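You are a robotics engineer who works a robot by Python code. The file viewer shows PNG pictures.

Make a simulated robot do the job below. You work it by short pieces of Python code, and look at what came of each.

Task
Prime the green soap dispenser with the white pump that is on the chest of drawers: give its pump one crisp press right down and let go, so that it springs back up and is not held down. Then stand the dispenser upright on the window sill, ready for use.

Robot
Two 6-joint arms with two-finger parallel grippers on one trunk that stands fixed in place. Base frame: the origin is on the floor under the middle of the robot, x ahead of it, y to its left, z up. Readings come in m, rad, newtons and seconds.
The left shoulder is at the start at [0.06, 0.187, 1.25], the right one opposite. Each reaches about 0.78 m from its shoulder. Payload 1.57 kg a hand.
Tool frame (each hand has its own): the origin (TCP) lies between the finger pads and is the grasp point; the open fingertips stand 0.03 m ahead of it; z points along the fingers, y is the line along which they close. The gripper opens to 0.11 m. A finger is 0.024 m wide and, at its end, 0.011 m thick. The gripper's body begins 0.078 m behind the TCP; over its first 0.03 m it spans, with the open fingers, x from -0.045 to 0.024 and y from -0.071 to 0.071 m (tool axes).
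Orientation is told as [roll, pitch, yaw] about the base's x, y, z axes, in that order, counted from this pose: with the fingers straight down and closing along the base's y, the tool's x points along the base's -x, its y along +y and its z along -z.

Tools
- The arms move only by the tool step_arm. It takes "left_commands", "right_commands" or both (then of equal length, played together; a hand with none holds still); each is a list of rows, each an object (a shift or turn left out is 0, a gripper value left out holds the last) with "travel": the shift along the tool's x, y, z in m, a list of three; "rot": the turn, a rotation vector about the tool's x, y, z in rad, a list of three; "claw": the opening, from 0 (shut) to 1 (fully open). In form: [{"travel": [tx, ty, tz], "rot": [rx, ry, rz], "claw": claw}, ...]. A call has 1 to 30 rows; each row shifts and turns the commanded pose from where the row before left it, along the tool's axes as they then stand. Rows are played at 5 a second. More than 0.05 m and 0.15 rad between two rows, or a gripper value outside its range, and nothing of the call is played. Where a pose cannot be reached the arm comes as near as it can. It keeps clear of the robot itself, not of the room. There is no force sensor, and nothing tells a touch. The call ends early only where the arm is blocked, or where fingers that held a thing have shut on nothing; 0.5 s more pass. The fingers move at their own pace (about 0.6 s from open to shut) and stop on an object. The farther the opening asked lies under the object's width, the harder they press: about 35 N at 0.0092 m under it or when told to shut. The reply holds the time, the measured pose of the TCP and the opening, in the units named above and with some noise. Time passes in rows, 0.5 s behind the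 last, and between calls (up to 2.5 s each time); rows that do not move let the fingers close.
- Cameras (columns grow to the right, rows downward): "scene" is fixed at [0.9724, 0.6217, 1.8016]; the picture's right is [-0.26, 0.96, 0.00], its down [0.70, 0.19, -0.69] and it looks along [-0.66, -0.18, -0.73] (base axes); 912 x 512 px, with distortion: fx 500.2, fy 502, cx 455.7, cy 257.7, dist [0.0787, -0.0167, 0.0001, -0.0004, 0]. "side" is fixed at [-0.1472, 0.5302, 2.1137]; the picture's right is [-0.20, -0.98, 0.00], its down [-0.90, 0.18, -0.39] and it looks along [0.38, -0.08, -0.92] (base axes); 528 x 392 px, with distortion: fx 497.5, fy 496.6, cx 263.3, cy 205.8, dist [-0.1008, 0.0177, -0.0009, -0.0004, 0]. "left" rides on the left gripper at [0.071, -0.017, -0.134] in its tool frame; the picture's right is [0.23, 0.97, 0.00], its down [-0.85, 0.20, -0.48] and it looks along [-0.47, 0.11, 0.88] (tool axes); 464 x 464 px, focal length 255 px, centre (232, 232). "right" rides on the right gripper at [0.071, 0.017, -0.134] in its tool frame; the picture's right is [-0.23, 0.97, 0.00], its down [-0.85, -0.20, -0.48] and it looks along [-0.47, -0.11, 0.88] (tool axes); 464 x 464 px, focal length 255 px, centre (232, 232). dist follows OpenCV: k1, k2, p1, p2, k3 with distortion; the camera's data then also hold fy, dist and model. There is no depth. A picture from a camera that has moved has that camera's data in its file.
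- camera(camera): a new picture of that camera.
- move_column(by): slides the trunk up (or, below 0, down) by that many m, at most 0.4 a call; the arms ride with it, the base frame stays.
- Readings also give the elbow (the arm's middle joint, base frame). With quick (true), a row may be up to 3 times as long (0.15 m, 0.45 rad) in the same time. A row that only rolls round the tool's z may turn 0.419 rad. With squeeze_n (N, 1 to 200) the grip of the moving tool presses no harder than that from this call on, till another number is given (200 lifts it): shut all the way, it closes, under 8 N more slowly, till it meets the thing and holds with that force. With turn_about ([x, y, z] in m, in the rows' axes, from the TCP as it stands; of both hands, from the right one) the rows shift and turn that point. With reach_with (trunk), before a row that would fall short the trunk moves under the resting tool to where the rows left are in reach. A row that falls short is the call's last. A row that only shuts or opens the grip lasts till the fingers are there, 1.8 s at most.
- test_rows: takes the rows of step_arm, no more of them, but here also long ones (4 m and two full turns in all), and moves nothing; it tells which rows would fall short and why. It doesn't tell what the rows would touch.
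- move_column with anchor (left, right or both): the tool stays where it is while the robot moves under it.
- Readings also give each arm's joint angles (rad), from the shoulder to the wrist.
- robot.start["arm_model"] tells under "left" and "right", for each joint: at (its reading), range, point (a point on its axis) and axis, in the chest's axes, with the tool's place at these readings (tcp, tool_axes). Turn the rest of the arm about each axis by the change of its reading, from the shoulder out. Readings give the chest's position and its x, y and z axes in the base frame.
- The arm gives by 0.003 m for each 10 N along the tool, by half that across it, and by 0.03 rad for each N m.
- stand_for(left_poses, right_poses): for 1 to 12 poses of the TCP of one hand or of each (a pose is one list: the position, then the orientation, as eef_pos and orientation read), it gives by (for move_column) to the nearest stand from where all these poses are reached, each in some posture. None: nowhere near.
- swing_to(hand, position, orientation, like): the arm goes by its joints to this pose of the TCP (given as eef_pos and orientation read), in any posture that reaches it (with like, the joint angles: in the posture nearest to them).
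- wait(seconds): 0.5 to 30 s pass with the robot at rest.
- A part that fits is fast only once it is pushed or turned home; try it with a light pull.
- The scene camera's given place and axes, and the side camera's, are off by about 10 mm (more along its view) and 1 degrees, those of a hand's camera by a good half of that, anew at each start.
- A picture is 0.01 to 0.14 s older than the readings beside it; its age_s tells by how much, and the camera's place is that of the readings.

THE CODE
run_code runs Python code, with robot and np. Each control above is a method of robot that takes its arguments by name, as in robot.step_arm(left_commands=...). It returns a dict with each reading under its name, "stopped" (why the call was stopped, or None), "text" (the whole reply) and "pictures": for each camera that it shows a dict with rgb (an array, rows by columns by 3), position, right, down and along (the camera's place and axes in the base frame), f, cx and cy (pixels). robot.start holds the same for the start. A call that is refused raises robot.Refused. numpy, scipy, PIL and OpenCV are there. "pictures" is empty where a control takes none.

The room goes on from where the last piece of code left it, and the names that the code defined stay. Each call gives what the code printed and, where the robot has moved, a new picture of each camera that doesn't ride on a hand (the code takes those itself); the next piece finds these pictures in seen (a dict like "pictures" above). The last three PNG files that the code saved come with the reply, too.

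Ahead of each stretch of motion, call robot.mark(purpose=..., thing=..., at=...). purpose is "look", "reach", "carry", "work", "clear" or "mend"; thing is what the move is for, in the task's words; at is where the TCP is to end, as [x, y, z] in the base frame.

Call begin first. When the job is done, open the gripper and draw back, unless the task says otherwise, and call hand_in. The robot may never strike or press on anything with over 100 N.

Request:
begin()

```text
The code runs in /workdir/runs/start0.
time: 0.0
left_eef_pos: [0.0656, 0.4459, 1.3576]
left_orientation: [-0.001, 0.0, -0.002]
left_finger_gap: 0.1098
left_joint angles: [1.548, -0.072, 0.0, 1.522, -0.002, 1.693, -1.55]
left_elbow: [0.0589, 0.1969, 1.537]
right_eef_pos: [0.34, 0.0533, 1.3231]
right_orientation: [-0.002, -0.001, -0.001]
right_finger_gap: 0.1101
right_joint angles: [-0.709, 0.316, 0.0, 1.164, 0.0, 1.662, 0.709]
right_elbow: [0.152, -0.1094, 1.5109]
trunk travel left (down, up): [-0.778, 0.212]
chest position: [-0.001, 0.0016, 1.2489]
chest axes: [[1.0, -0.0002, 0.0001], [0.0002, 1.0, -0.0012], [-0.0001, 0.0012, 1.0]]
at 0 s; pictures: scene, side
```

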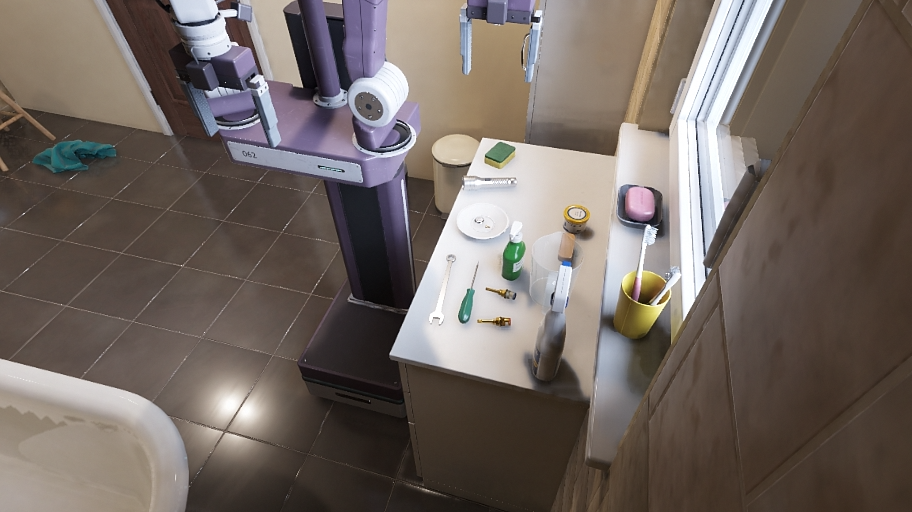

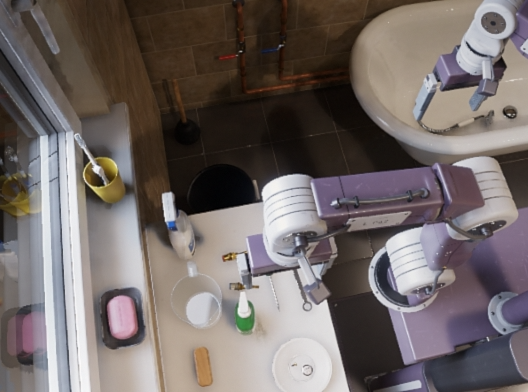

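```python
from PIL import Image
import cv2
print(robot.start.keys())
print(robot.start['arm_model'])
P={}
for c in ['scene','side','left','right']:
    r=robot.camera(camera=c); P[c]=r['pictures'][c]
    print(c,{k:v for k,v in P[c].items() if k!='rgb'})
def save(p,name,box=None,s=2):
    im=Image.fromarray(np.asarray(p['rgb']).astype(np.uint8))
    if box: im=im.crop(box)
    im.resize((im.width*s,im.height*s),Image.BICUBIC).save(name)
save(P['scene'],'a.png',(380,100,740,480),3)
save(P['side'],'b.png',(40,90,360,392),3)
save(P['left'],'c.png')
```

```text
dict_keys(['stopped', 'text', 'time', 'left_eef_pos', 'left_orientation', 'left_finger_gap', 'left_joint angles', 'left_elbow', 'right_eef_pos', 'right_orientation', 'right_finger_gap', 'right_joint angles', 'right_elbow', 'trunk travel left (down, up)', 'chest position', 'chest axes', 'pictures', 'arm_model'])
{'left': {'at': [1.54898, -0.07173, 0.0, 1.5214, -0.0014, 1.69332, -1.54985], 'range': [[-2.25147, 2.25147], [-0.31416, 2.70526], [0.0, 0.0], [0.03491, 2.56563], [-2.86234, 2.86234], [-0.95993, 2.00713], [-3.00197, 3.00197]], 'point': [[0.0601, 0.186, -0.0995], [0.0601, 0.1859, 0.0005], [0.06, 0.1797, 0.086], [0.0604, 0.1984, 0.2879], [0.0621, 0.2741, 0.3309], [0.0658, 0.4437, 0.3517], [0.0657, 0.4437, 0.2817]], 'axis': [[0.0001, -0.0012, 1.0], [-0.9998, 0.0219, 0.0001], [0.0, 0.0, 0.0], [-0.9998, 0.0219, 0.0001], [-0.0217, -0.9923, -0.122], [-0.9998, 0.0217, 0.0016], [0.0016, 0.0002, 1.0]], 'slides': [False, False, False, False, False, False, False], 'tcp': [0.0654, 0.4436, 0.1087], 'tool_axes': [[-1.0, 0.0007, 0.0016], [0.0007, 1.0, -0.0002], [-0.0016, -0.0002, -1.0]]}, 'right': {'at': [-0.70825, 0.31625, 0.0, 1.16344, 0.0, 1.66173, 0.70843], 'range': [[-2.25147, 2.25147], [-0.31416, 2.70526], [0.0, 0.0], [0.03491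, 2.56563], [-2.86234, 2.86234], [-0.95993, 2.00713], [-3.00197, 3.00197]], 'point': [[0.0601, -0.1887, -0.0999], [0.0601, -0.1888, 0.0001], [0.0804, -0.1716, 0.0816], [0.1517, -0.1107, 0.2613], [0.2103, -0.0606, 0.3019], [0.3395, 0.0501, 0.3176], [0.3395, 0.0502, 0.2476]], 'axis': [[-0.0001, 0.0012, -1.0], [-0.6505, 0.7595, 0.001], [0.0, 0.0, 0.0], [-0.6505, 0.7595, 0.001], [0.7563, 0.6477, 0.0916], [-0.6505, 0.7595, 0.0009], [0.0, 0.0012, -1.0]], 'slides': [False, False, False, False, False, False, False], 'tcp': [0.3395, 0.0504, 0.0746], 'tool_axes': [[-1.0, 0.0002, 0.0], [0.0002, 1.0, 0.0012], [0.0, 0.0012, -1.0]]}}
scene {'position': array([0.9724, 0.6217, 1.8016]), 'right': array([-0.2641,  0.9645,  0.    ]), 'down': array([ 0.6993,  0.1915, -0.6887]), 'along': array([-0.6642, -0.1819, -0.7251]), 'f': 500.2, 'cx': 455.7, 'cy': 257.7, 'fy': 502.0, 'dist': array([ 0.0787, -0.0167,  0.0001, -0.0004,  0.    ]), 'model': 'radial', 'age_s': 0.121}
side {'position': array([-0.1472,  0.5302,  2.1137]), 'right': array([-0.196 , -0.9806,  0.    ]), 'down': array([-0.9049,  0.1808, -0.3854]), 'along': array([ 0.3779, -0.0755, -0.9228]), 'f': 497.5, 'cx': 263.3, 'cy': 205.8, 'fy': 496.6, 'dist': array([-0.1008,  0.0177, -0.0009, -0.0004,  0.    ]), 'model': 'radial', 'age_s': 0.119}
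left {'position': array([-0.006 ,  0.4299,  1.4902]), 'right': array([-2.259e-01,  9.741e-01, -9.000e-04]), 'down': array([0.8569, 0.1992, 0.4755]), 'along': array([ 0.4634,  0.1066, -0.8797]), 'f': 255.3, 'cx': 232.0, 'cy': 232.0, 'age_s': 0.128}
right {'position': array([0.2683, 0.0688, 1.4574]), 'right': array([2.280e-01, 9.737e-01, 3.000e-04]), 'down': array([ 0.8555, -0.2004,  0.4775]), 'along': array([ 0.4649, -0.1086, -0.8787]), 'f': 255.3, 'cx': 232.0, 'cy': 232.0, 'age_s': 0.126}
at 0 s; pictures: a.png, b.png, c.png
```

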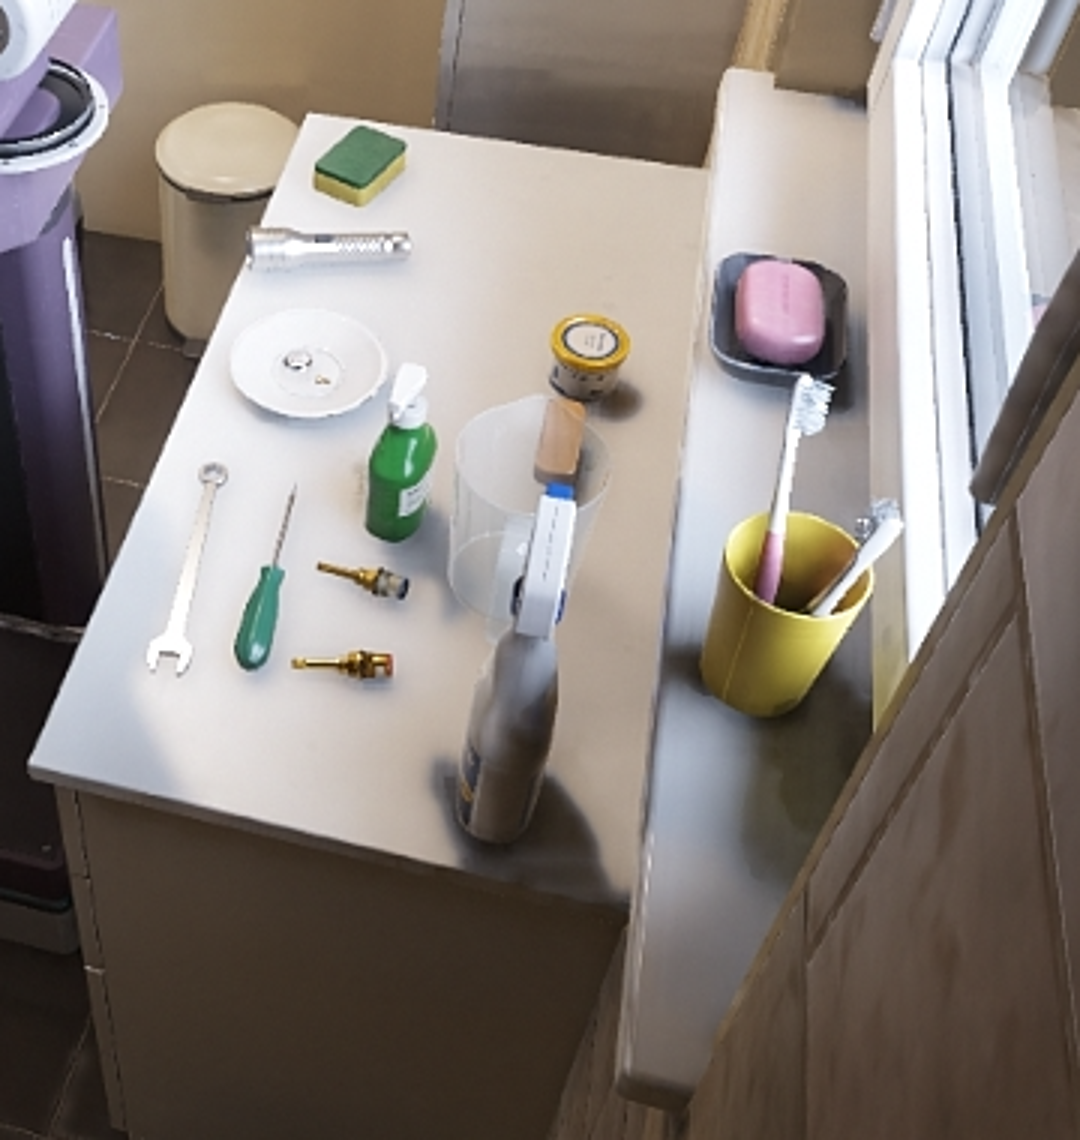

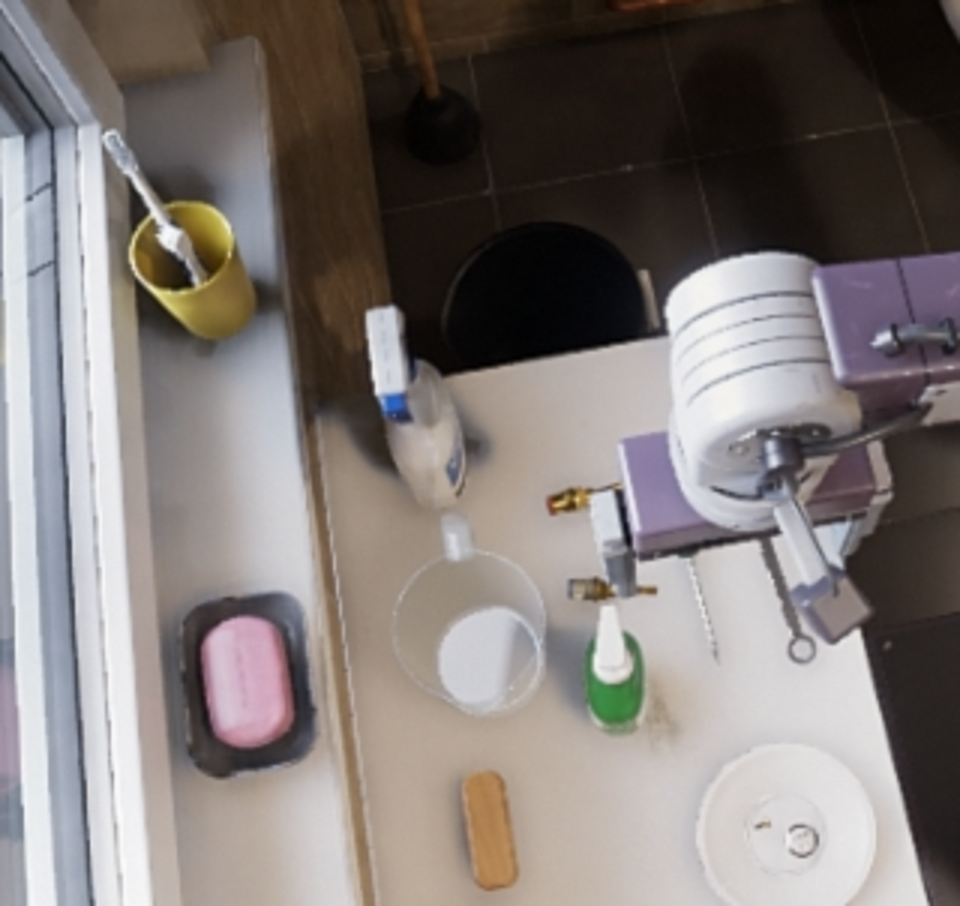

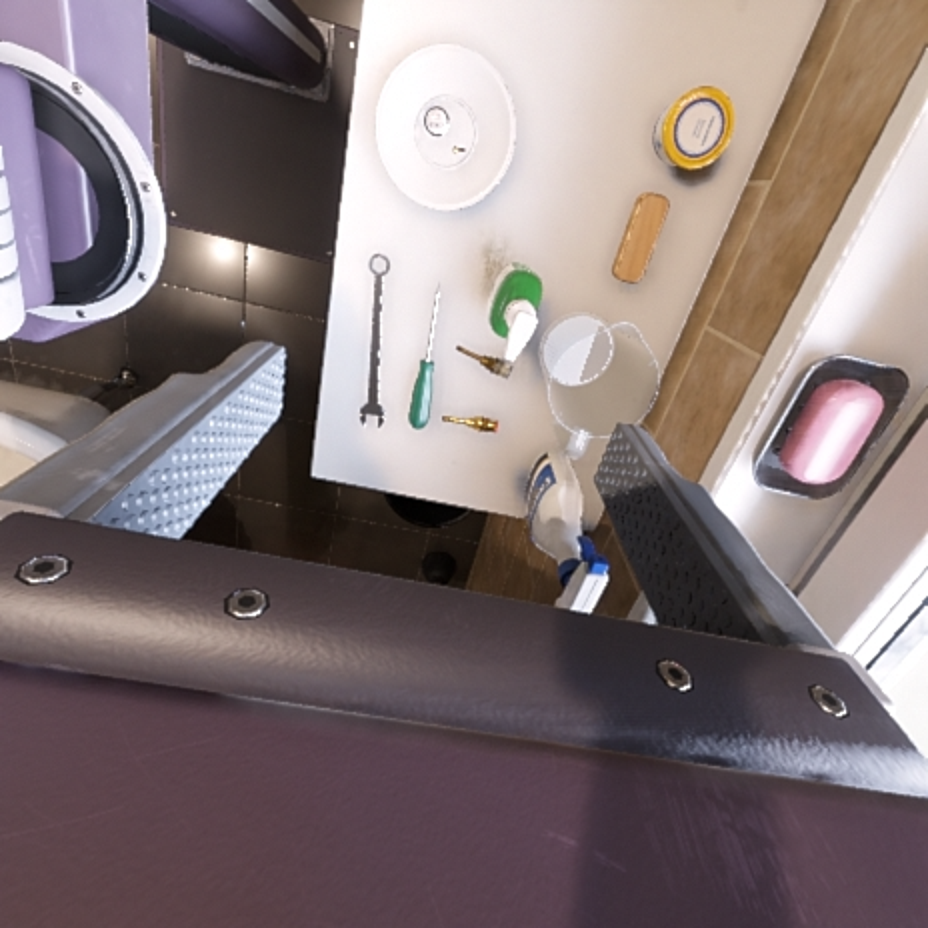

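```python
def ray(p,u,v):
    K=np.array([[p['f'],0,p['cx']],[0,p.get('fy',p['f']),p['cy']],[0,0,1.]])
    x,y=cv2.undistortPoints(np.array([[[u,v]]],float),K,np.asarray(p.get('dist',np.zeros(5)),float))[0,0]
    d=x*p['right']+y*p['down']+p['along']
    return np.array(p['position']),d/np.linalg.norm(d)
def proj(p,X):
    X=np.atleast_2d(X)-p['position']; c=np.c_[X@p['right'],X@p['down'],X@p['along']]
    K=np.array([[p['f'],0,p['cx']],[0,p.get('fy',p['f']),p['cy']],[0,0,1.]])
    return cv2.projectPoints(c,np.zeros(3),np.zeros(3),K,np.asarray(p.get('dist',np.zeros(5)),float))[0][:,0]
def tri(obs):
    A=np.zeros((3,3));b=np.zeros(3);R=[ray(*o) for o in obs]
    for o,d in R:
        M=np.eye(3)-np.outer(d,d);A+=M;b+=M@o
    X=np.linalg.solve(A,b)
    return X.round(4),[round(float(np.linalg.norm(np.cross(X-o,d))),4) for o,d in R]
def onz(p,u,v,z):
    o,d=ray(p,u,v);return (o+d*(z-o[2])/d[2]).round(4)
S=lambda u,v:(P['scene'],380+u/3-.5,100+v/3-.5)
D=lambda u,v:(P['side'],40+u/3-.5,90+v/3-.5)
L=lambda u,v:(P['left'],u/2-.5,v/2-.5)
pts={'ring':[S(212,474),D(801,649),L(378,265)],
'sdtip':[S(295,484),D(717,662),L(439,285)],
'platering':[S(297,360),D(802,840),L(436,121)],
'screw':[S(323,380),D(764,825),L(459,150)],
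'valve_red':[S(392,665),D(549,504),L(497,426)],
'valve2':[S(407,588),D(568,589),L(512,370)],
'corner':[S(29,765),L(312,476)],
'soap':[S(780,305),D(245,680),L(835,430)],
'nozzle':[S(398,405),D(609,605),L(511,360)],
'head':[S(411,376),D(612,660),L(523,322)],
'tin':[S(590,338),L(699,127)],
'blue':[S(560,490),D(397,406),L(598,566)],
'brush':[S(561,438),D(490,828),L(642,237)],
'sillcorner':[S(620,1075),D(260,40)],
'cup':[S(797,563),D(182,247)],
}
for k,o in pts.items(): print(k,*tri(o))
def avg(c,n=6):
    ps=[robot.camera(camera=c)['pictures'][c] for i in range(n)]
    q=dict(ps[0]); q['rgb']=np.mean([p['rgb'] for p in ps],0)
    for k in ['position','right','down','along']: q[k]=np.mean([p[k] for p in ps],0)
    return q
save(P['scene'],'a.png',(485,210,545,290),12)
save(P['side'],'b.png',(215,280,275,345),12)
save(P['left'],'c.png',(230,120,290,195),12)
```

```text
ring [0.088  0.36   0.8324] [0.0041, 0.0132, 0.0169]
sdtip [0.0907 0.4355 0.8421] [0.0049, 0.0128, 0.0171]
platering [-0.0696  0.3982  0.8378] [0.0057, 0.0106, 0.0159]
screw [-0.0506  0.4273  0.8357] [0.0064, 0.0102, 0.0161]
valve_red [0.2575 0.553  0.8386] [0.0062, 0.0117, 0.0174]
valve2 [0.177  0.5506 0.837 ] [0.0058, 0.0101, 0.0156]
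corner [0.41   0.3019 0.8285] [0.0097, 0.0097]
soap [0.0874 0.7742 1.1099] [0.0068, 0.0064, 0.012]
nozzle [0.1223 0.5203 0.9874] [0.0056, 0.0097, 0.0146]
head [0.0825 0.5239 0.9824] [0.0055, 0.012, 0.0168]
tin [-0.1151  0.6556  0.883 ] [0.0115, 0.0115]
blue [0.2777 0.647  1.0871] [0.0065, 0.0111, 0.0162]
brush [-0.0129  0.6505  0.8507] [0.0081, 0.0071, 0.0146]
sillcorner [0.6312 0.7285 1.0602] [0.0018, 0.0018]
cup [0.3815 0.778  1.176 ] [0.0003, 0.0003]
at 0 s; pictures: a.png, b.png, c.png
```

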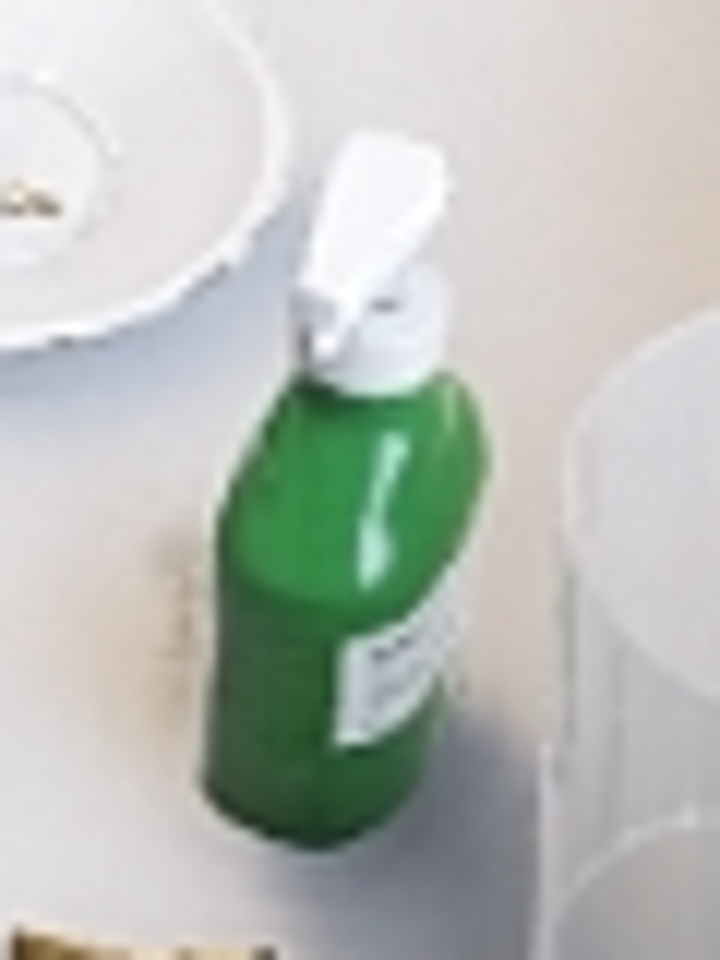

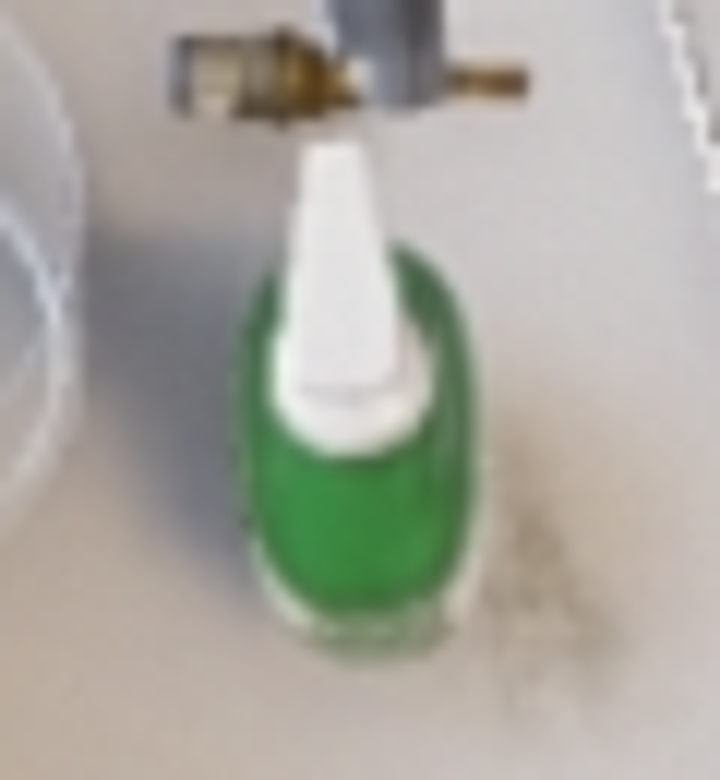

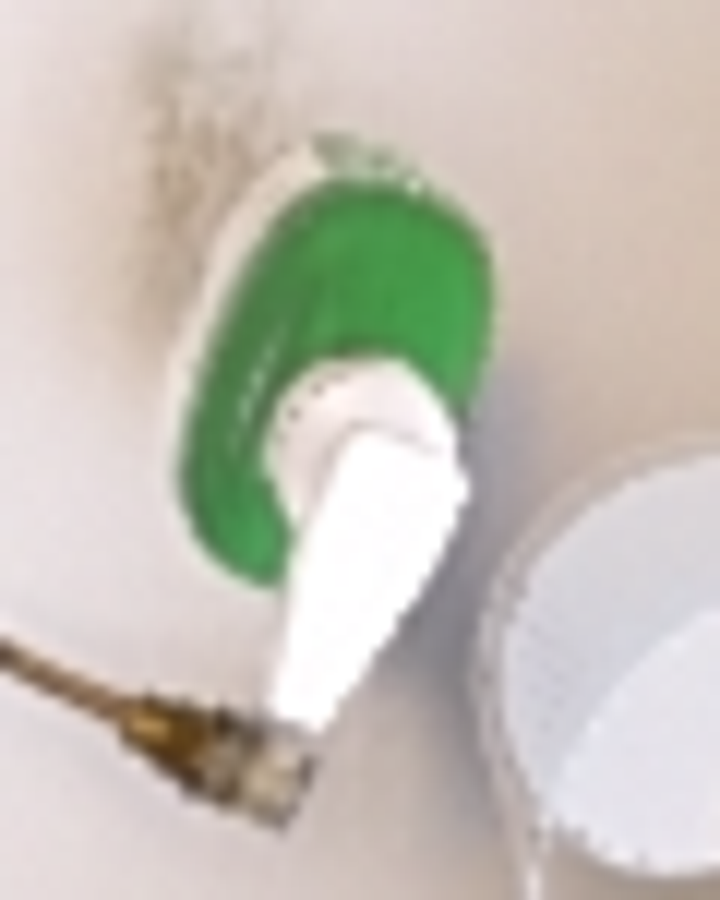

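```python
for c in P: P[c]=avg(c,5)
save(P['right'],'a.png',None,2)
save(P['scene'],'b.png',(440,0,560,100),8)
save(P['scene'],'c.png',(170,50,300,160),8)
```

```text
at 0 s; pictures: a.png, b.png, c.png
```

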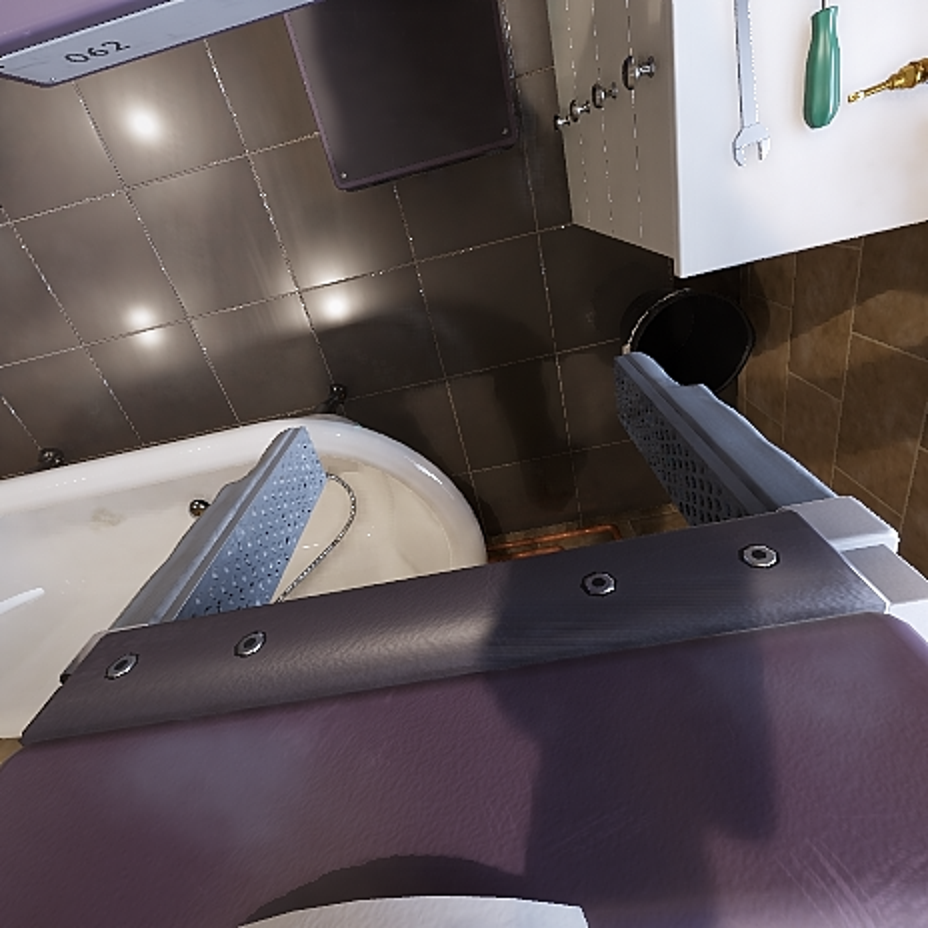

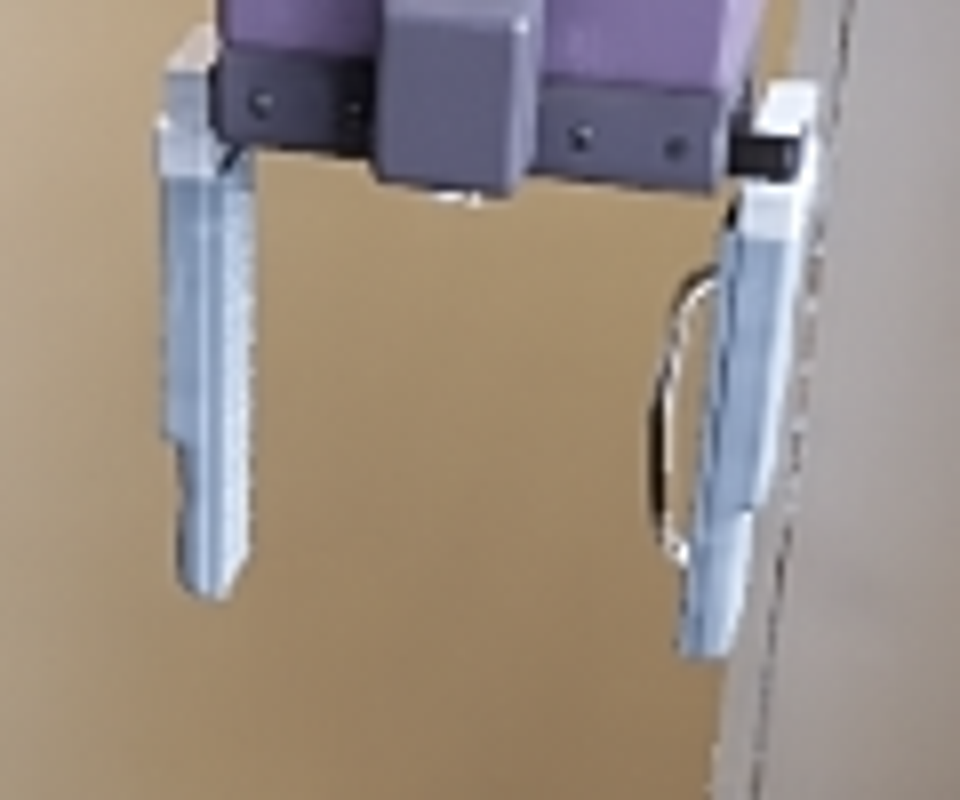

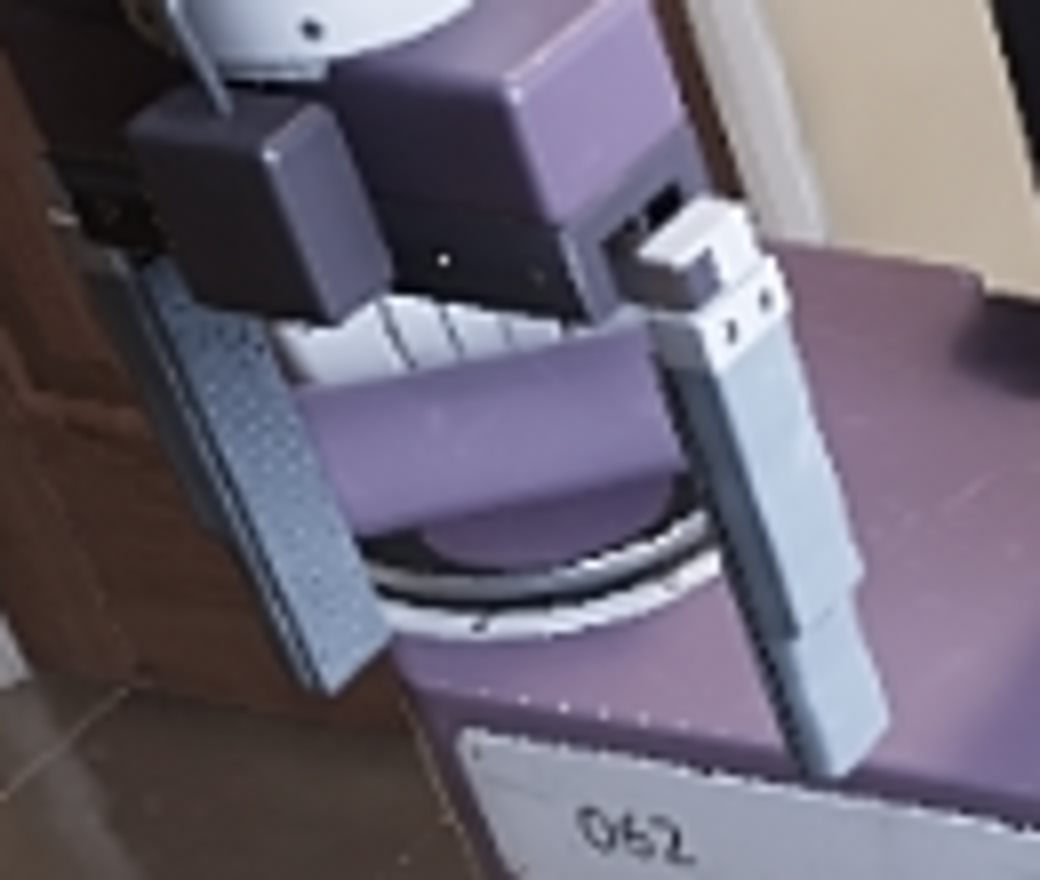

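```python
save(P['side'],'a.png',(220,170,360,320),7)
save(P['side'],'b.png',(400,0,528,140),7)
save(P['side'],'c.png',(0,0,200,392),3)
```

```text
at 0 s; pictures: a.png, b.png, c.png
```

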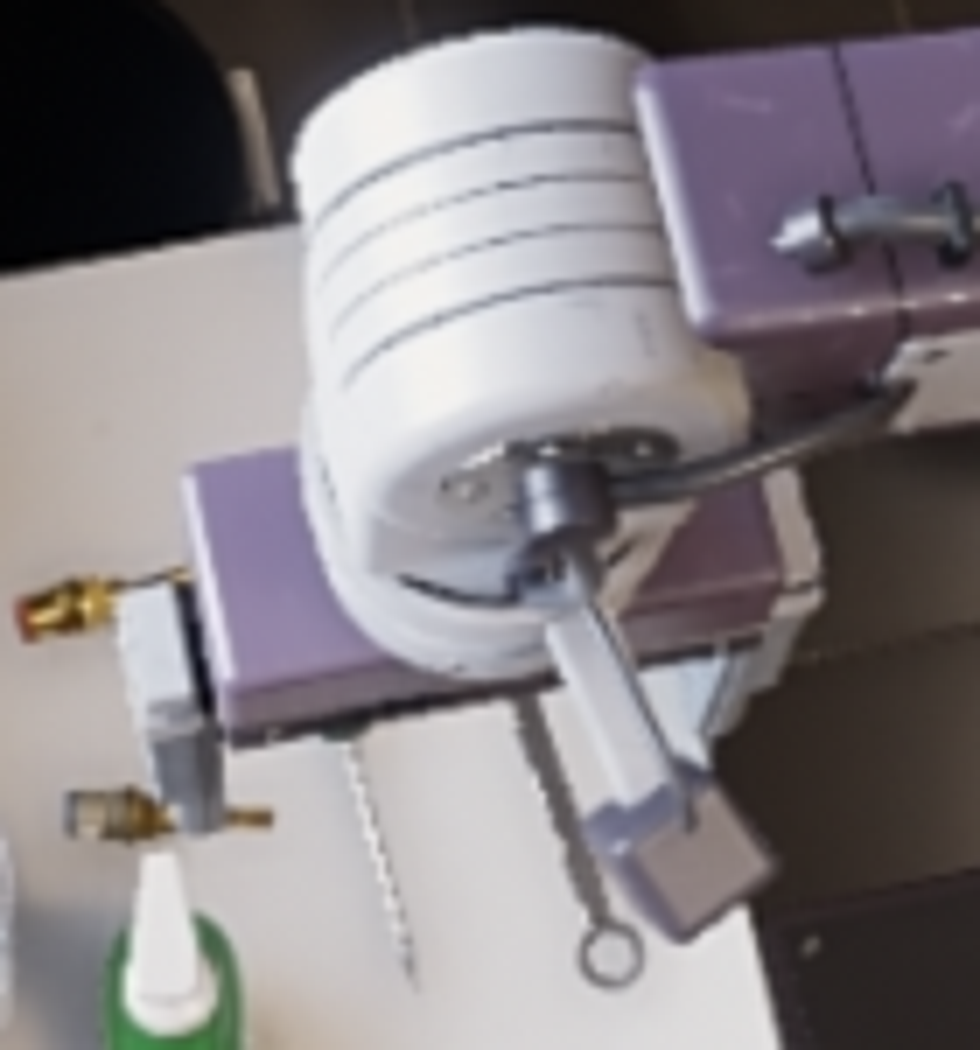

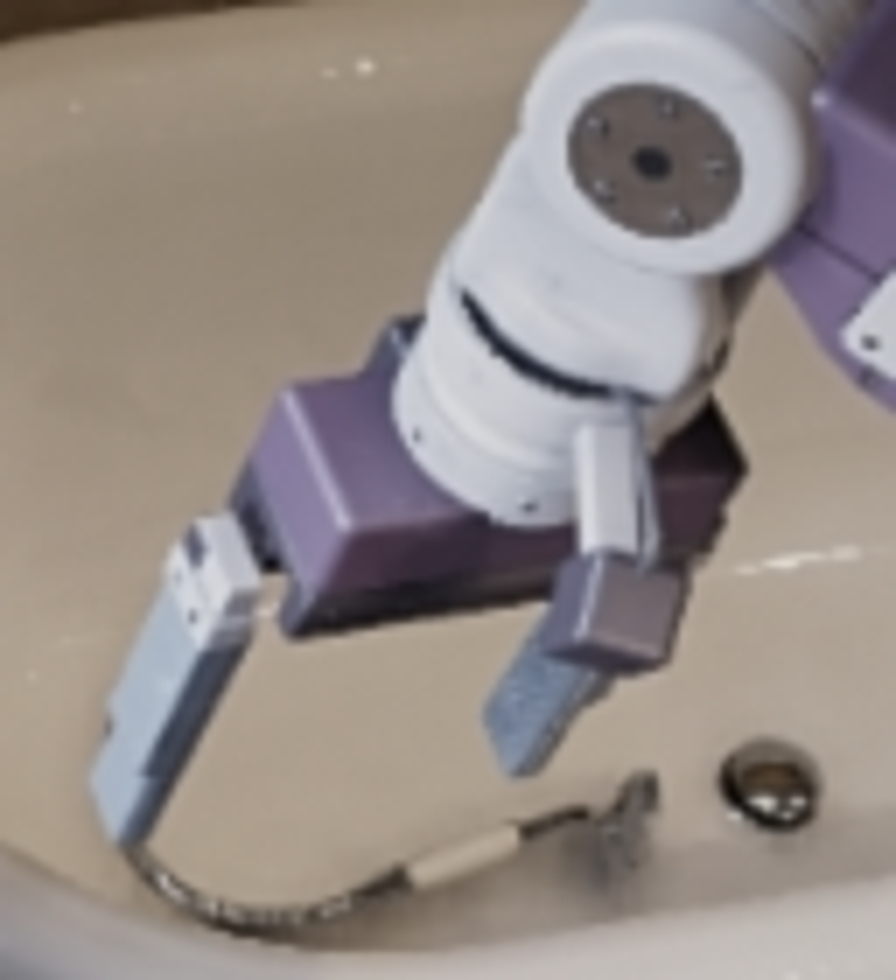

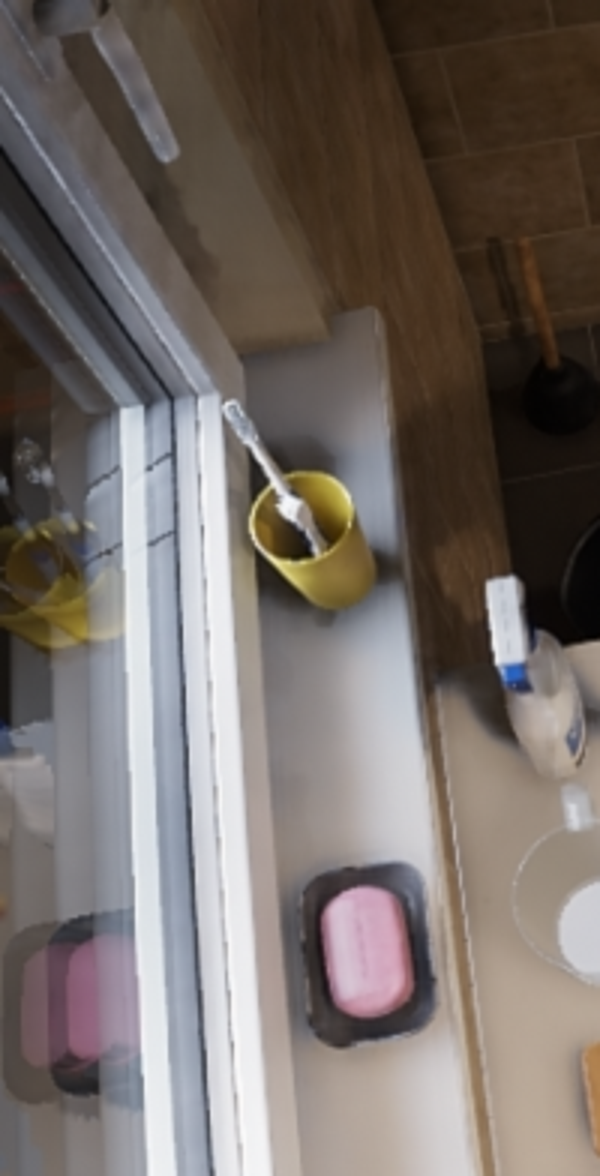

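```python
from scipy.spatial.transform import Rotation as Ro, Slerp
from scipy.optimize import least_squares
np.set_printoptions(precision=4,suppress=True)
R0=np.diag([-1.,1,-1])
def Rof(rpy): return Ro.from_euler('xyz',rpy).as_matrix()@R0
def rpyof(R): return Ro.from_matrix(R@R0).as_euler('xyz')
st=robot.start
def tp(r,h,v): return np.array(r[h+'_eef_pos'])+Rof(r[h+'_orientation'])@np.array(v)
for c in P: P[c]['name']=c
Z=lambda p,ox,oy,s:(lambda u,v:(p,ox+u/s-.5,oy+v/s-.5))
S=Z(P['scene'],380,100,3);D=Z(P['side'],40,90,3);L=Z(P['left'],0,0,2);Rr=Z(P['right'],0,0,2)
S1=Z(P['scene'],440,0,8);S2=Z(P['scene'],170,50,8);D1=Z(P['side'],400,0,7);D2=Z(P['side'],220,170,7)
S3=Z(P['scene'],485,210,12);D3=Z(P['side'],215,280,12);L3=Z(P['left'],230,120,12)
known=[(tp(st,'left',[-.012,-.055,.03]),S1(226,600)),(tp(st,'left',[.012,-.055,.03]),S1(250,555)),(tp(st,'left',[-.012,.055,.03]),S1(678,655)),
(tp(st,'right',[-.012,-.055,.03]),S2(332,695)),(tp(st,'right',[.012,-.055,.03]),S2(392,640)),(tp(st,'right',[-.012,.066,.03]),S2(842,780)),(tp(st,'right',[.012,.066,.03]),S2(892,725)),
(tp(st,'right',[.012,-.055,.03]),D1(510,777)),(tp(st,'right',[-.012,-.055,.03]),D1(483,720)),(tp(st,'right',[.012,.066,.03]),D1(113,847)),(tp(st,'right',[-.012,.066,.03]),D1(91,785)),
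(tp(st,'left',[.012,-.055,.03]),L(286,345)),(tp(st,'left',[-.012,-.055,.03]),L(284,392)),(tp(st,'left',[.012,.055,.03]),L(616,424)),(tp(st,'left',[-.012,.055,.03]),L(595,477)),
(tp(st,'right',[.012,-.055,.03]),Rr(303,427)),(tp(st,'right',[-.012,-.055,.03]),Rr(326,478)),(tp(st,'right',[.012,.055,.03]),Rr(616,357)),(tp(st,'right',[-.012,.055,.03]),Rr(617,412))]
pts={'ring':[S(212,474),D2(612,956),L(378,265)],
'sdtip':[S(295,484),D2(413,985),L(439,285)],
'platering':[S(297,360),D(802,840),L(436,121)],
'screw':[S(323,380),D(764,825),L(459,150)],
'valve_red':[S(392,665),D(549,504),L(497,426)],
'valve_tip':[S(293,663),L(443,419),Rr(849,99)],
'valve2':[S(407,588),D(568,589),L(512,370)],
'valve2tip':[S(318,566),D2(272,818),L(457,347)],
'corner':[S(29,765),L(312,476),Rr(681,277)],
'spanner':[S(169,654),L(372,414),Rr(751,143)],
'nozzle':[S3(325,290),D3(332,143),L3(298,725)],
'headback':[S3(400,138),D3(345,390),L3(415,445)],
'tin':[S(590,338),L(699,127)],
'brush':[S(561,438),D(490,828),L(642,237)],
'cup':[S(797,563),D(182,247)],
'basescrew':[D2(811,944),L(173,214)],
}
del pts['basescrew']
names=['scene','side','left','right']
def cor(p,x):
    i=names.index(p['name']);d=x[6*i:6*i+6]
    M=np.c_[p['right'],p['down'],p['along']];q=dict(p)
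    q['position']=p['position']+M@d[:3];M2=M@Ro.from_rotvec(d[3:]).as_matrix()
    q['right'],q['down'],q['along']=M2.T;return q
sig=np.r_[[.007,.007,.012,.012,.012,.012]*2,[.004,.004,.006,.007,.007,.007]*2]
def BA():
    global X,PT
    ks=list(pts)
    def res(x):
        r=[x[:24]/sig]
        for W,(p,u,v) in known: r.append((proj(cor(p,x),W)[0]-[u,v])/(1.0 if p['name'] in names[:2] else 2))
        for i,k in enumerate(ks):
            for p,u,v in pts[k]: r.append((proj(cor(p,x),x[24+3*i:27+3*i])[0]-[u,v])/.6)
        return np.concatenate(r)
    s=least_squares(res,np.r_[np.zeros(24),np.concatenate([tri(pts[k])[0] for k in ks])],loss='soft_l1',x_scale=.01)
    X=s.x[:24];print(X.reshape(4,6));print('known res',s.fun[24:24+2*len(known)].round(1))
    C=np.sqrt(np.diag(np.linalg.inv(s.jac.T@s.jac)))
    PT={}
    for i,k in enumerate(ks):
        PT[k]=s.x[24+3*i:27+3*i];print(k,PT[k],C[24+3*i:27+3*i],T(pts[k])[1])
def T(obs): return tri([(cor(p,X),u,v) for p,u,v in obs])
def OZ(o,z): return onz(cor(o[0],X),o[1],o[2],z)
BA()
```

```text
[[-0.001   0.0049  0.0028 -0.0045 -0.0094  0.0014]
 [ 0.0037 -0.0112  0.0011  0.0094  0.0041  0.0005]
 [ 0.0031  0.0033  0.0057 -0.0021  0.0068 -0.0003]
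 [ 0.0018  0.0015 -0.0026 -0.0008  0.0036  0.0015]]
known res [ 0.  -0.2  0.1 -0.4 -0.2  0.1 -0.1  0.1  0.4 -0.3 -0.5  0.9  0.2  0.1
  0.   1.1 -0.4 -0.6  0.7  0.3 -0.  -0.8  0.5 -0.1 -0.2  5.4  0.3 -1.4
 -0.6  0.3  0.1 -0.9  0.3  0.5 -0.7 -0.7  0.6  1.7]
ring [0.1019 0.3544 0.8283] [0.0024 0.002  0.0045] [0.0003, 0.001, 0.0007]
sdtip [0.105  0.4306 0.84  ] [0.0025 0.002  0.0044] [0.0004, 0.0014, 0.0013]
platering [-0.0554  0.3929  0.8348] [0.0028 0.0021 0.0053] [0.0002, 0.0, 0.0002]
screw [-0.0361  0.4222  0.8335] [0.0028 0.0022 0.0052] [0.0004, 0.0013, 0.001]
valve_red [0.2713 0.5485 0.8392] [0.0024 0.0022 0.0039] [0.001, 0.0009, 0.0014]
valve_tip [0.2818 0.4722 0.8273] [0.0024 0.0021 0.004 ] [0.0004, 0.0005, 0.0007]
valve2 [0.1908 0.5458 0.8372] [0.0027 0.0022 0.0042] [0.0001, 0.0018, 0.0018]
valve2tip [0.1787 0.469  0.8268] [0.0024 0.002  0.0041] [0.0003, 0.0002, 0.0002]
corner [0.4198 0.3019 0.8211] [0.0022 0.0019 0.004 ] [0.0004, 0.0006, 0.0004]
spanner [0.2982 0.3753 0.8271] [0.0022 0.0019 0.0039] [0.0003, 0.0006, 0.0007]
nozzle [0.1357 0.5149 0.988 ] [0.0019 0.0017 0.0028] [0.0003, 0.0007, 0.0007]
headback [0.088  0.521  0.9866] [0.0019 0.0017 0.0029] [0.0006, 0.0005, 0.0003]
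tin [-0.1076  0.6532  0.8771] [0.0034 0.0029 0.005 ] [0.0003, 0.0003]
brush [0.001  0.6443 0.8525] [0.003  0.0027 0.0046] [0.0007, 0.0019, 0.0018]
cup [0.4007 0.7665 1.1812] [0.0024 0.0021 0.0031] [0.0002, 0.0002]
at 0 s; pictures: none, as the robot has not moved
```

```python
save(P['scene'],'a.png',(590,110,720,350),5)
save(P['side'],'b.png',(60,90,180,392),4)
save(P['left'],'c.png',(310,0,464,350),3)
```

```text
at 0 s; pictures: a.png, b.png, c.png
```

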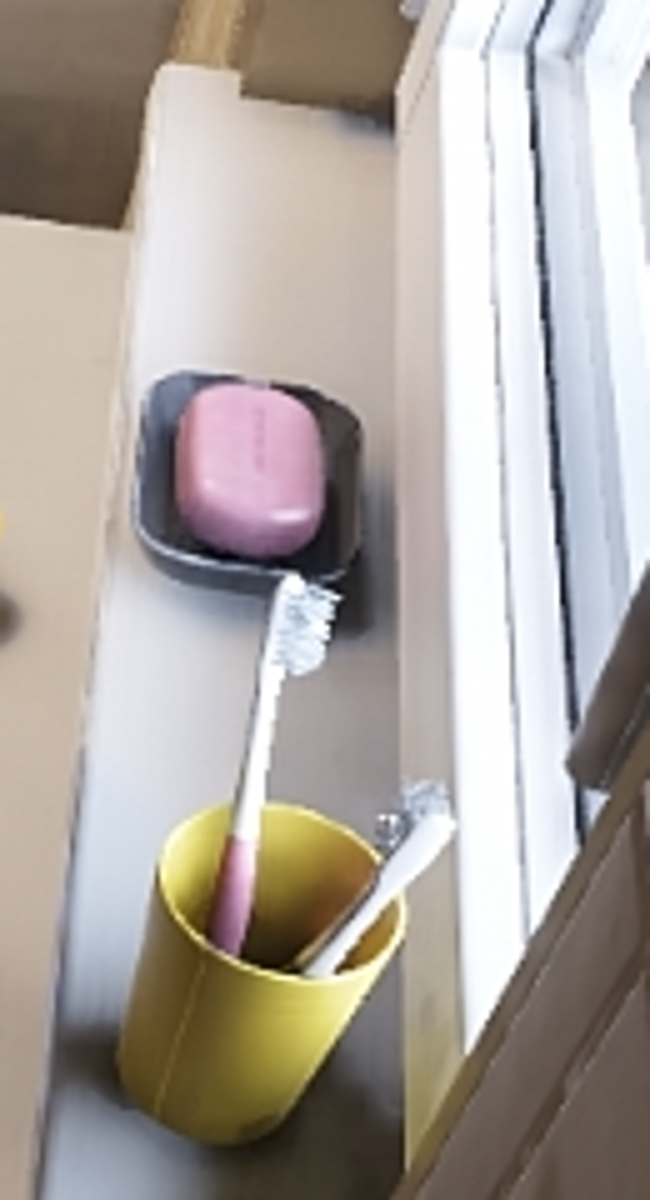

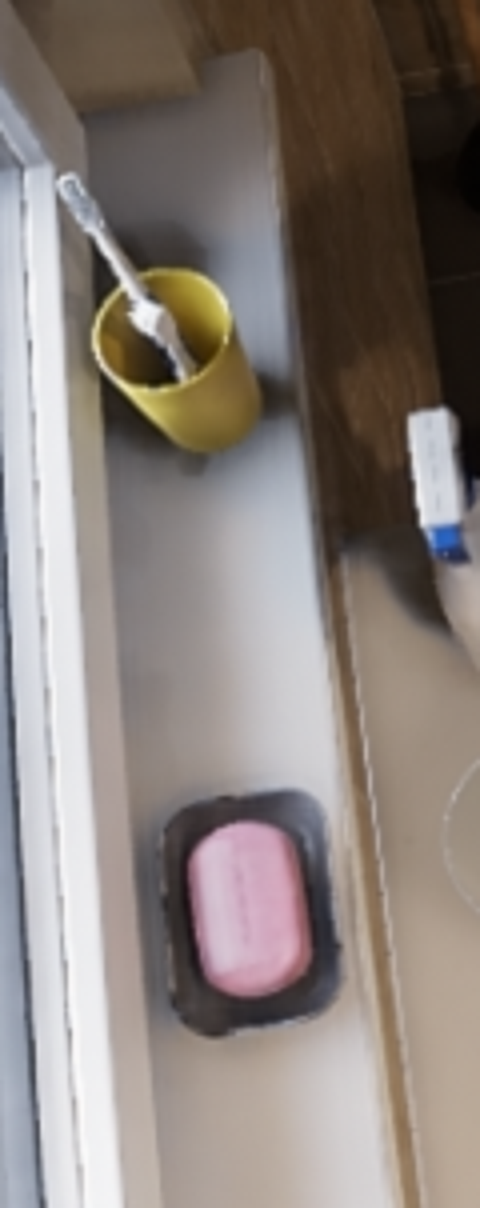

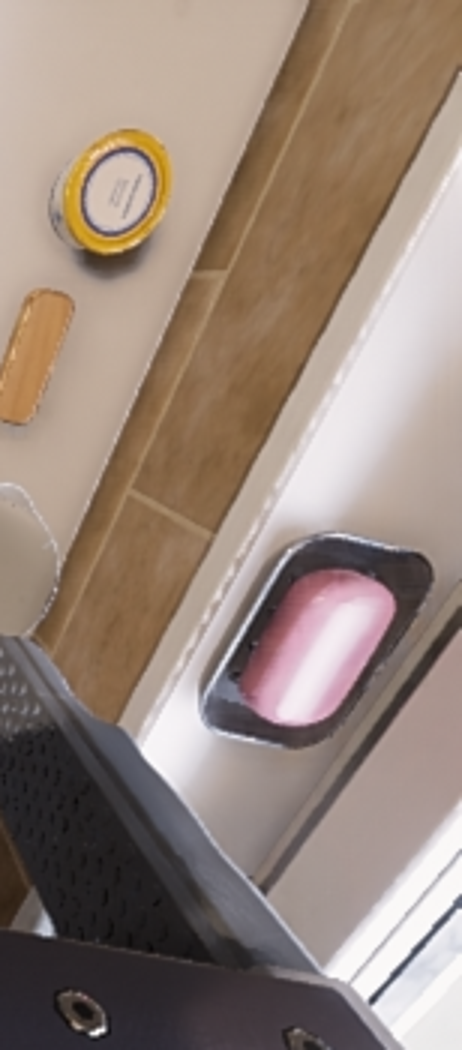

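```python
S4=Z(P['scene'],590,110,5);D4=Z(P['side'],60,90,4);L4=Z(P['left'],310,0,3)
print('corner',T([S(625,1070),D4(262,50)]))
print('corner wall',T([S(690,1088),D4(198,62)]))
print('pink tb',T([S4(292,580),D4(140,315)]),'white tb',T([S4(445,820),D4(68,178)]))
print('soap',T([S4(260,445),D4(240,905),L4(335,650)]))
print('handle',T([S4(585,770),Z(P['side'],0,0,3)(168,155)]))
for z in [1.06,1.07,1.08,1.09]:
    print(z)
    print(' front',[OZ(o,z)[:2] for o in [S4(160,70),S4(108,540),S4(50,1100),D4(268,90),D4(320,650),D4(378,1150),L4(445,160),L4(270,505),L4(150,735)]])
    print(' back',[OZ(o,z)[:2] for o in [S4(395,130),S4(400,700),S4(406,1150),D4(85,115),D4(122,650),D4(160,1180),L4(460,582),L4(255,878)]])
    print(' cup',[OZ(o,z)[:2] for o in [S4(117,1070),S4(215,1145),D4(262,405),D4(212,453)]])
print('spray top',T([S(540,620),D(383,312)]))
print('jug rim',T([S(530,462),D(470,630),L(603,378)]))
```

```text
corner (array([0.6465, 0.7182, 1.0787]), [0.0001, 0.0001])
corner wall (array([0.6456, 0.7535, 1.0784]), [0.0056, 0.0056])
pink tb (array([0.3584, 0.75  , 1.2715]), [0.0037, 0.0037]) white tb (array([0.446 , 0.7872, 1.2692]), [0.0011, 0.0011])
soap (array([0.0993, 0.7688, 1.1181]), [0.0004, 0.0022, 0.0024])
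handle (array([0.5501, 0.778 , 1.3962]), [0.0017, 0.0017])
1.06
 front [array([-0.2739,  0.7212]), array([0.1058, 0.7211]), array([0.4088, 0.7207]), array([0.629 , 0.7205]), array([0.25  , 0.7248]), array([-0.0239,  0.7255]), array([-0.1211,  0.7288]), array([0.0409, 0.7352]), array([0.1945, 0.7392])]
 back [array([-0.2448,  0.8381]), array([0.1735, 0.8391]), array([0.3969, 0.8385]), array([0.6347, 0.8378]), array([0.2715, 0.8354]), array([-0.0186,  0.838 ]), array([0.0562, 0.8688]), array([0.2893, 0.8705])]
 cup [array([0.3893, 0.7423]), array([0.4125, 0.7764]), array([0.408 , 0.7431]), array([0.3828, 0.7749])]
1.07
 front [array([-0.2569,  0.7198]), array([0.1176, 0.7197]), array([0.4165, 0.7193]), array([0.6218, 0.7186]), array([0.2464, 0.7229]), array([-0.025 ,  0.7236]), array([-0.1183,  0.7219]), array([0.0399, 0.7282]), array([0.1899, 0.732 ])]
 back [array([-0.2283,  0.8351]), array([0.1843, 0.8361]), array([0.4048, 0.8356]), array([0.6274, 0.8348]), array([0.2677, 0.8325]), array([-0.0197,  0.8351]), array([0.0549, 0.8586]), array([0.2825, 0.8603])]
 cup [array([0.3973, 0.7407]), array([0.4202, 0.7743]), array([0.4028, 0.741 ]), array([0.3779, 0.7725])]
1.08
 front [array([-0.24  ,  0.7185]), array([0.1294, 0.7184]), array([0.4242, 0.718 ]), array([0.6145, 0.7168]), array([0.2427, 0.721 ]), array([-0.0261,  0.7217]), array([-0.1155,  0.715 ]), array([0.0389, 0.7211]), array([0.1853, 0.7249])]
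 back [array([-0.2117,  0.8322]), array([0.1952, 0.8331]), array([0.4126, 0.8326]), array([0.6201, 0.8319]), array([0.2638, 0.8295]), array([-0.0208,  0.8321]), array([0.0535, 0.8484]), array([0.2757, 0.85  ])]
 cup [array([0.4052, 0.7391]), array([0.4278, 0.7722]), array([0.3977, 0.7389]), array([0.373 , 0.7702])]
1.09
 front [array([-0.223 ,  0.7171]), array([0.1412, 0.717 ]), array([0.4318, 0.7166]), array([0.6073, 0.7149]), array([0.239 , 0.7191]), array([-0.0272,  0.7198]), array([-0.1127,  0.7081]), array([0.0379, 0.7141]), array([0.1807, 0.7177])]
 back [array([-0.1952,  0.8292]), array([0.2061, 0.8302]), array([0.4204, 0.8297]), array([0.6128, 0.8289]), array([0.2599, 0.8266]), array([-0.0219,  0.8291]), array([0.0522, 0.8383]), array([0.2689, 0.8398])]
 cup [array([0.4132, 0.7374]), array([0.4354, 0.7701]), array([0.3925, 0.7369]), array([0.3681, 0.7678])]
spray top (array([0.3792, 0.6458, 1.0639]), [0.0006, 0.0006])
jug rim (array([0.1421, 0.6236, 0.9576]), [0.0011, 0.0023, 0.002])
at 0 s; pictures: none, as the robot has not moved
```

```python
def pose(n=4):
    rs=[robot.camera(camera='left') for i in range(n)]
    return np.mean([r['left_eef_pos'] for r in rs],0),Ro.from_matrix([Rof(r['left_orientation']) for r in rs]).mean().as_matrix()
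def ori(tilt,yaw): return Rof([0,np.radians(tilt),np.radians(yaw)])
def torows(p,R,seq):
    rows=[]
    for q,Q,c in seq:
        d={'travel':(R.T@(np.array(q)-p)).tolist(),'rot':Ro.from_matrix(R.T@Q).as_rotvec().tolist()}
        if c is not None: d['claw']=float(c)
        rows.append(d);p,R=np.array(q),Q
    return rows
def line(p,R,q,Q,n,c0=None,c1=None):
    sl=Slerp([0,1],Ro.from_matrix([R,Q]));out=[]
    for i in range(1,n+1):
        t=i/n;s=t*t*(3-2*t)
        out.append((np.array(p)+(np.array(q)-p)*s,sl(s).as_matrix(),None if c1 is None else c0+(c1-c0)*t))
    return out
p,R=pose();print(p,rpyof(R));print(ori(45,-20))
seq=[([.072,.46,1.075],ori(0,-5),0),([.098,.52,1.04],ori(0,-15),0),([.098,.52,.99],ori(0,-15),0),([.098,.52,1.05],ori(0,-15),0),([.15,.50,.99],ori(35,-18),.7),([.108,.517,.89],ori(45,-18),.7),([.108,.517,1.05],ori(45,-18),.4),([.17,.6,1.21],ori(45,-50),.4),([.255,.76,1.2],ori(45,-88),.4),([.255,.76,1.147],ori(45,-88),.4)]
r=robot.test_rows(left_commands=torows(p,R,seq));print(r['text'])
am=st['arm_model']['left']
def fk(q,chest=np.array(st['chest position'])):
    Rm=np.eye(3);t=np.zeros(3)
    for i in range(7):
        a=np.array(am['axis'][i])
        if not a.any(): continue
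        Q=Ro.from_rotvec(a*(q[i]-am['at'][i])).as_matrix();c=np.array(am['point'][i])
        t=t+Rm@(c-Q@c);Rm=Rm@Q
    return chest+Rm@am['tcp']+t,Rm@np.array(am['tool_axes']).T
def ik(p,R,q0):
    def f(q):
        a,B=fk(q);return np.r_[a-p,.3*Ro.from_matrix(B.T@R).as_rotvec(),1e-4*(q-q0)]
    return least_squares(f,q0).x
q=np.array(am['at']);a,A=p,R
for b,B,c in seq:
    for x,Xx,_ in line(a,A,b,B,8): q=ik(x,Xx,q)
    print(b,q.round(2));a,A=np.array(b),B
```

```text
Traceback (most recent call last):
  File "code8", line 18, in <module>
    p,R=pose();print(p,rpyof(R));print(ori(45,-20))
        ~~~~^^
  File "code8", line 3, in pose
    return np.mean([r['left_eef_pos'] for r in rs],0),Ro.from_matrix([Rof(r['left_orientation']) for r in rs]).mean().as_matrix()
                    ~^^^^^^^^^^^^^^^^
KeyError: 'left_eef_pos'
at 0 s; pictures: none, as the robot has not moved
```

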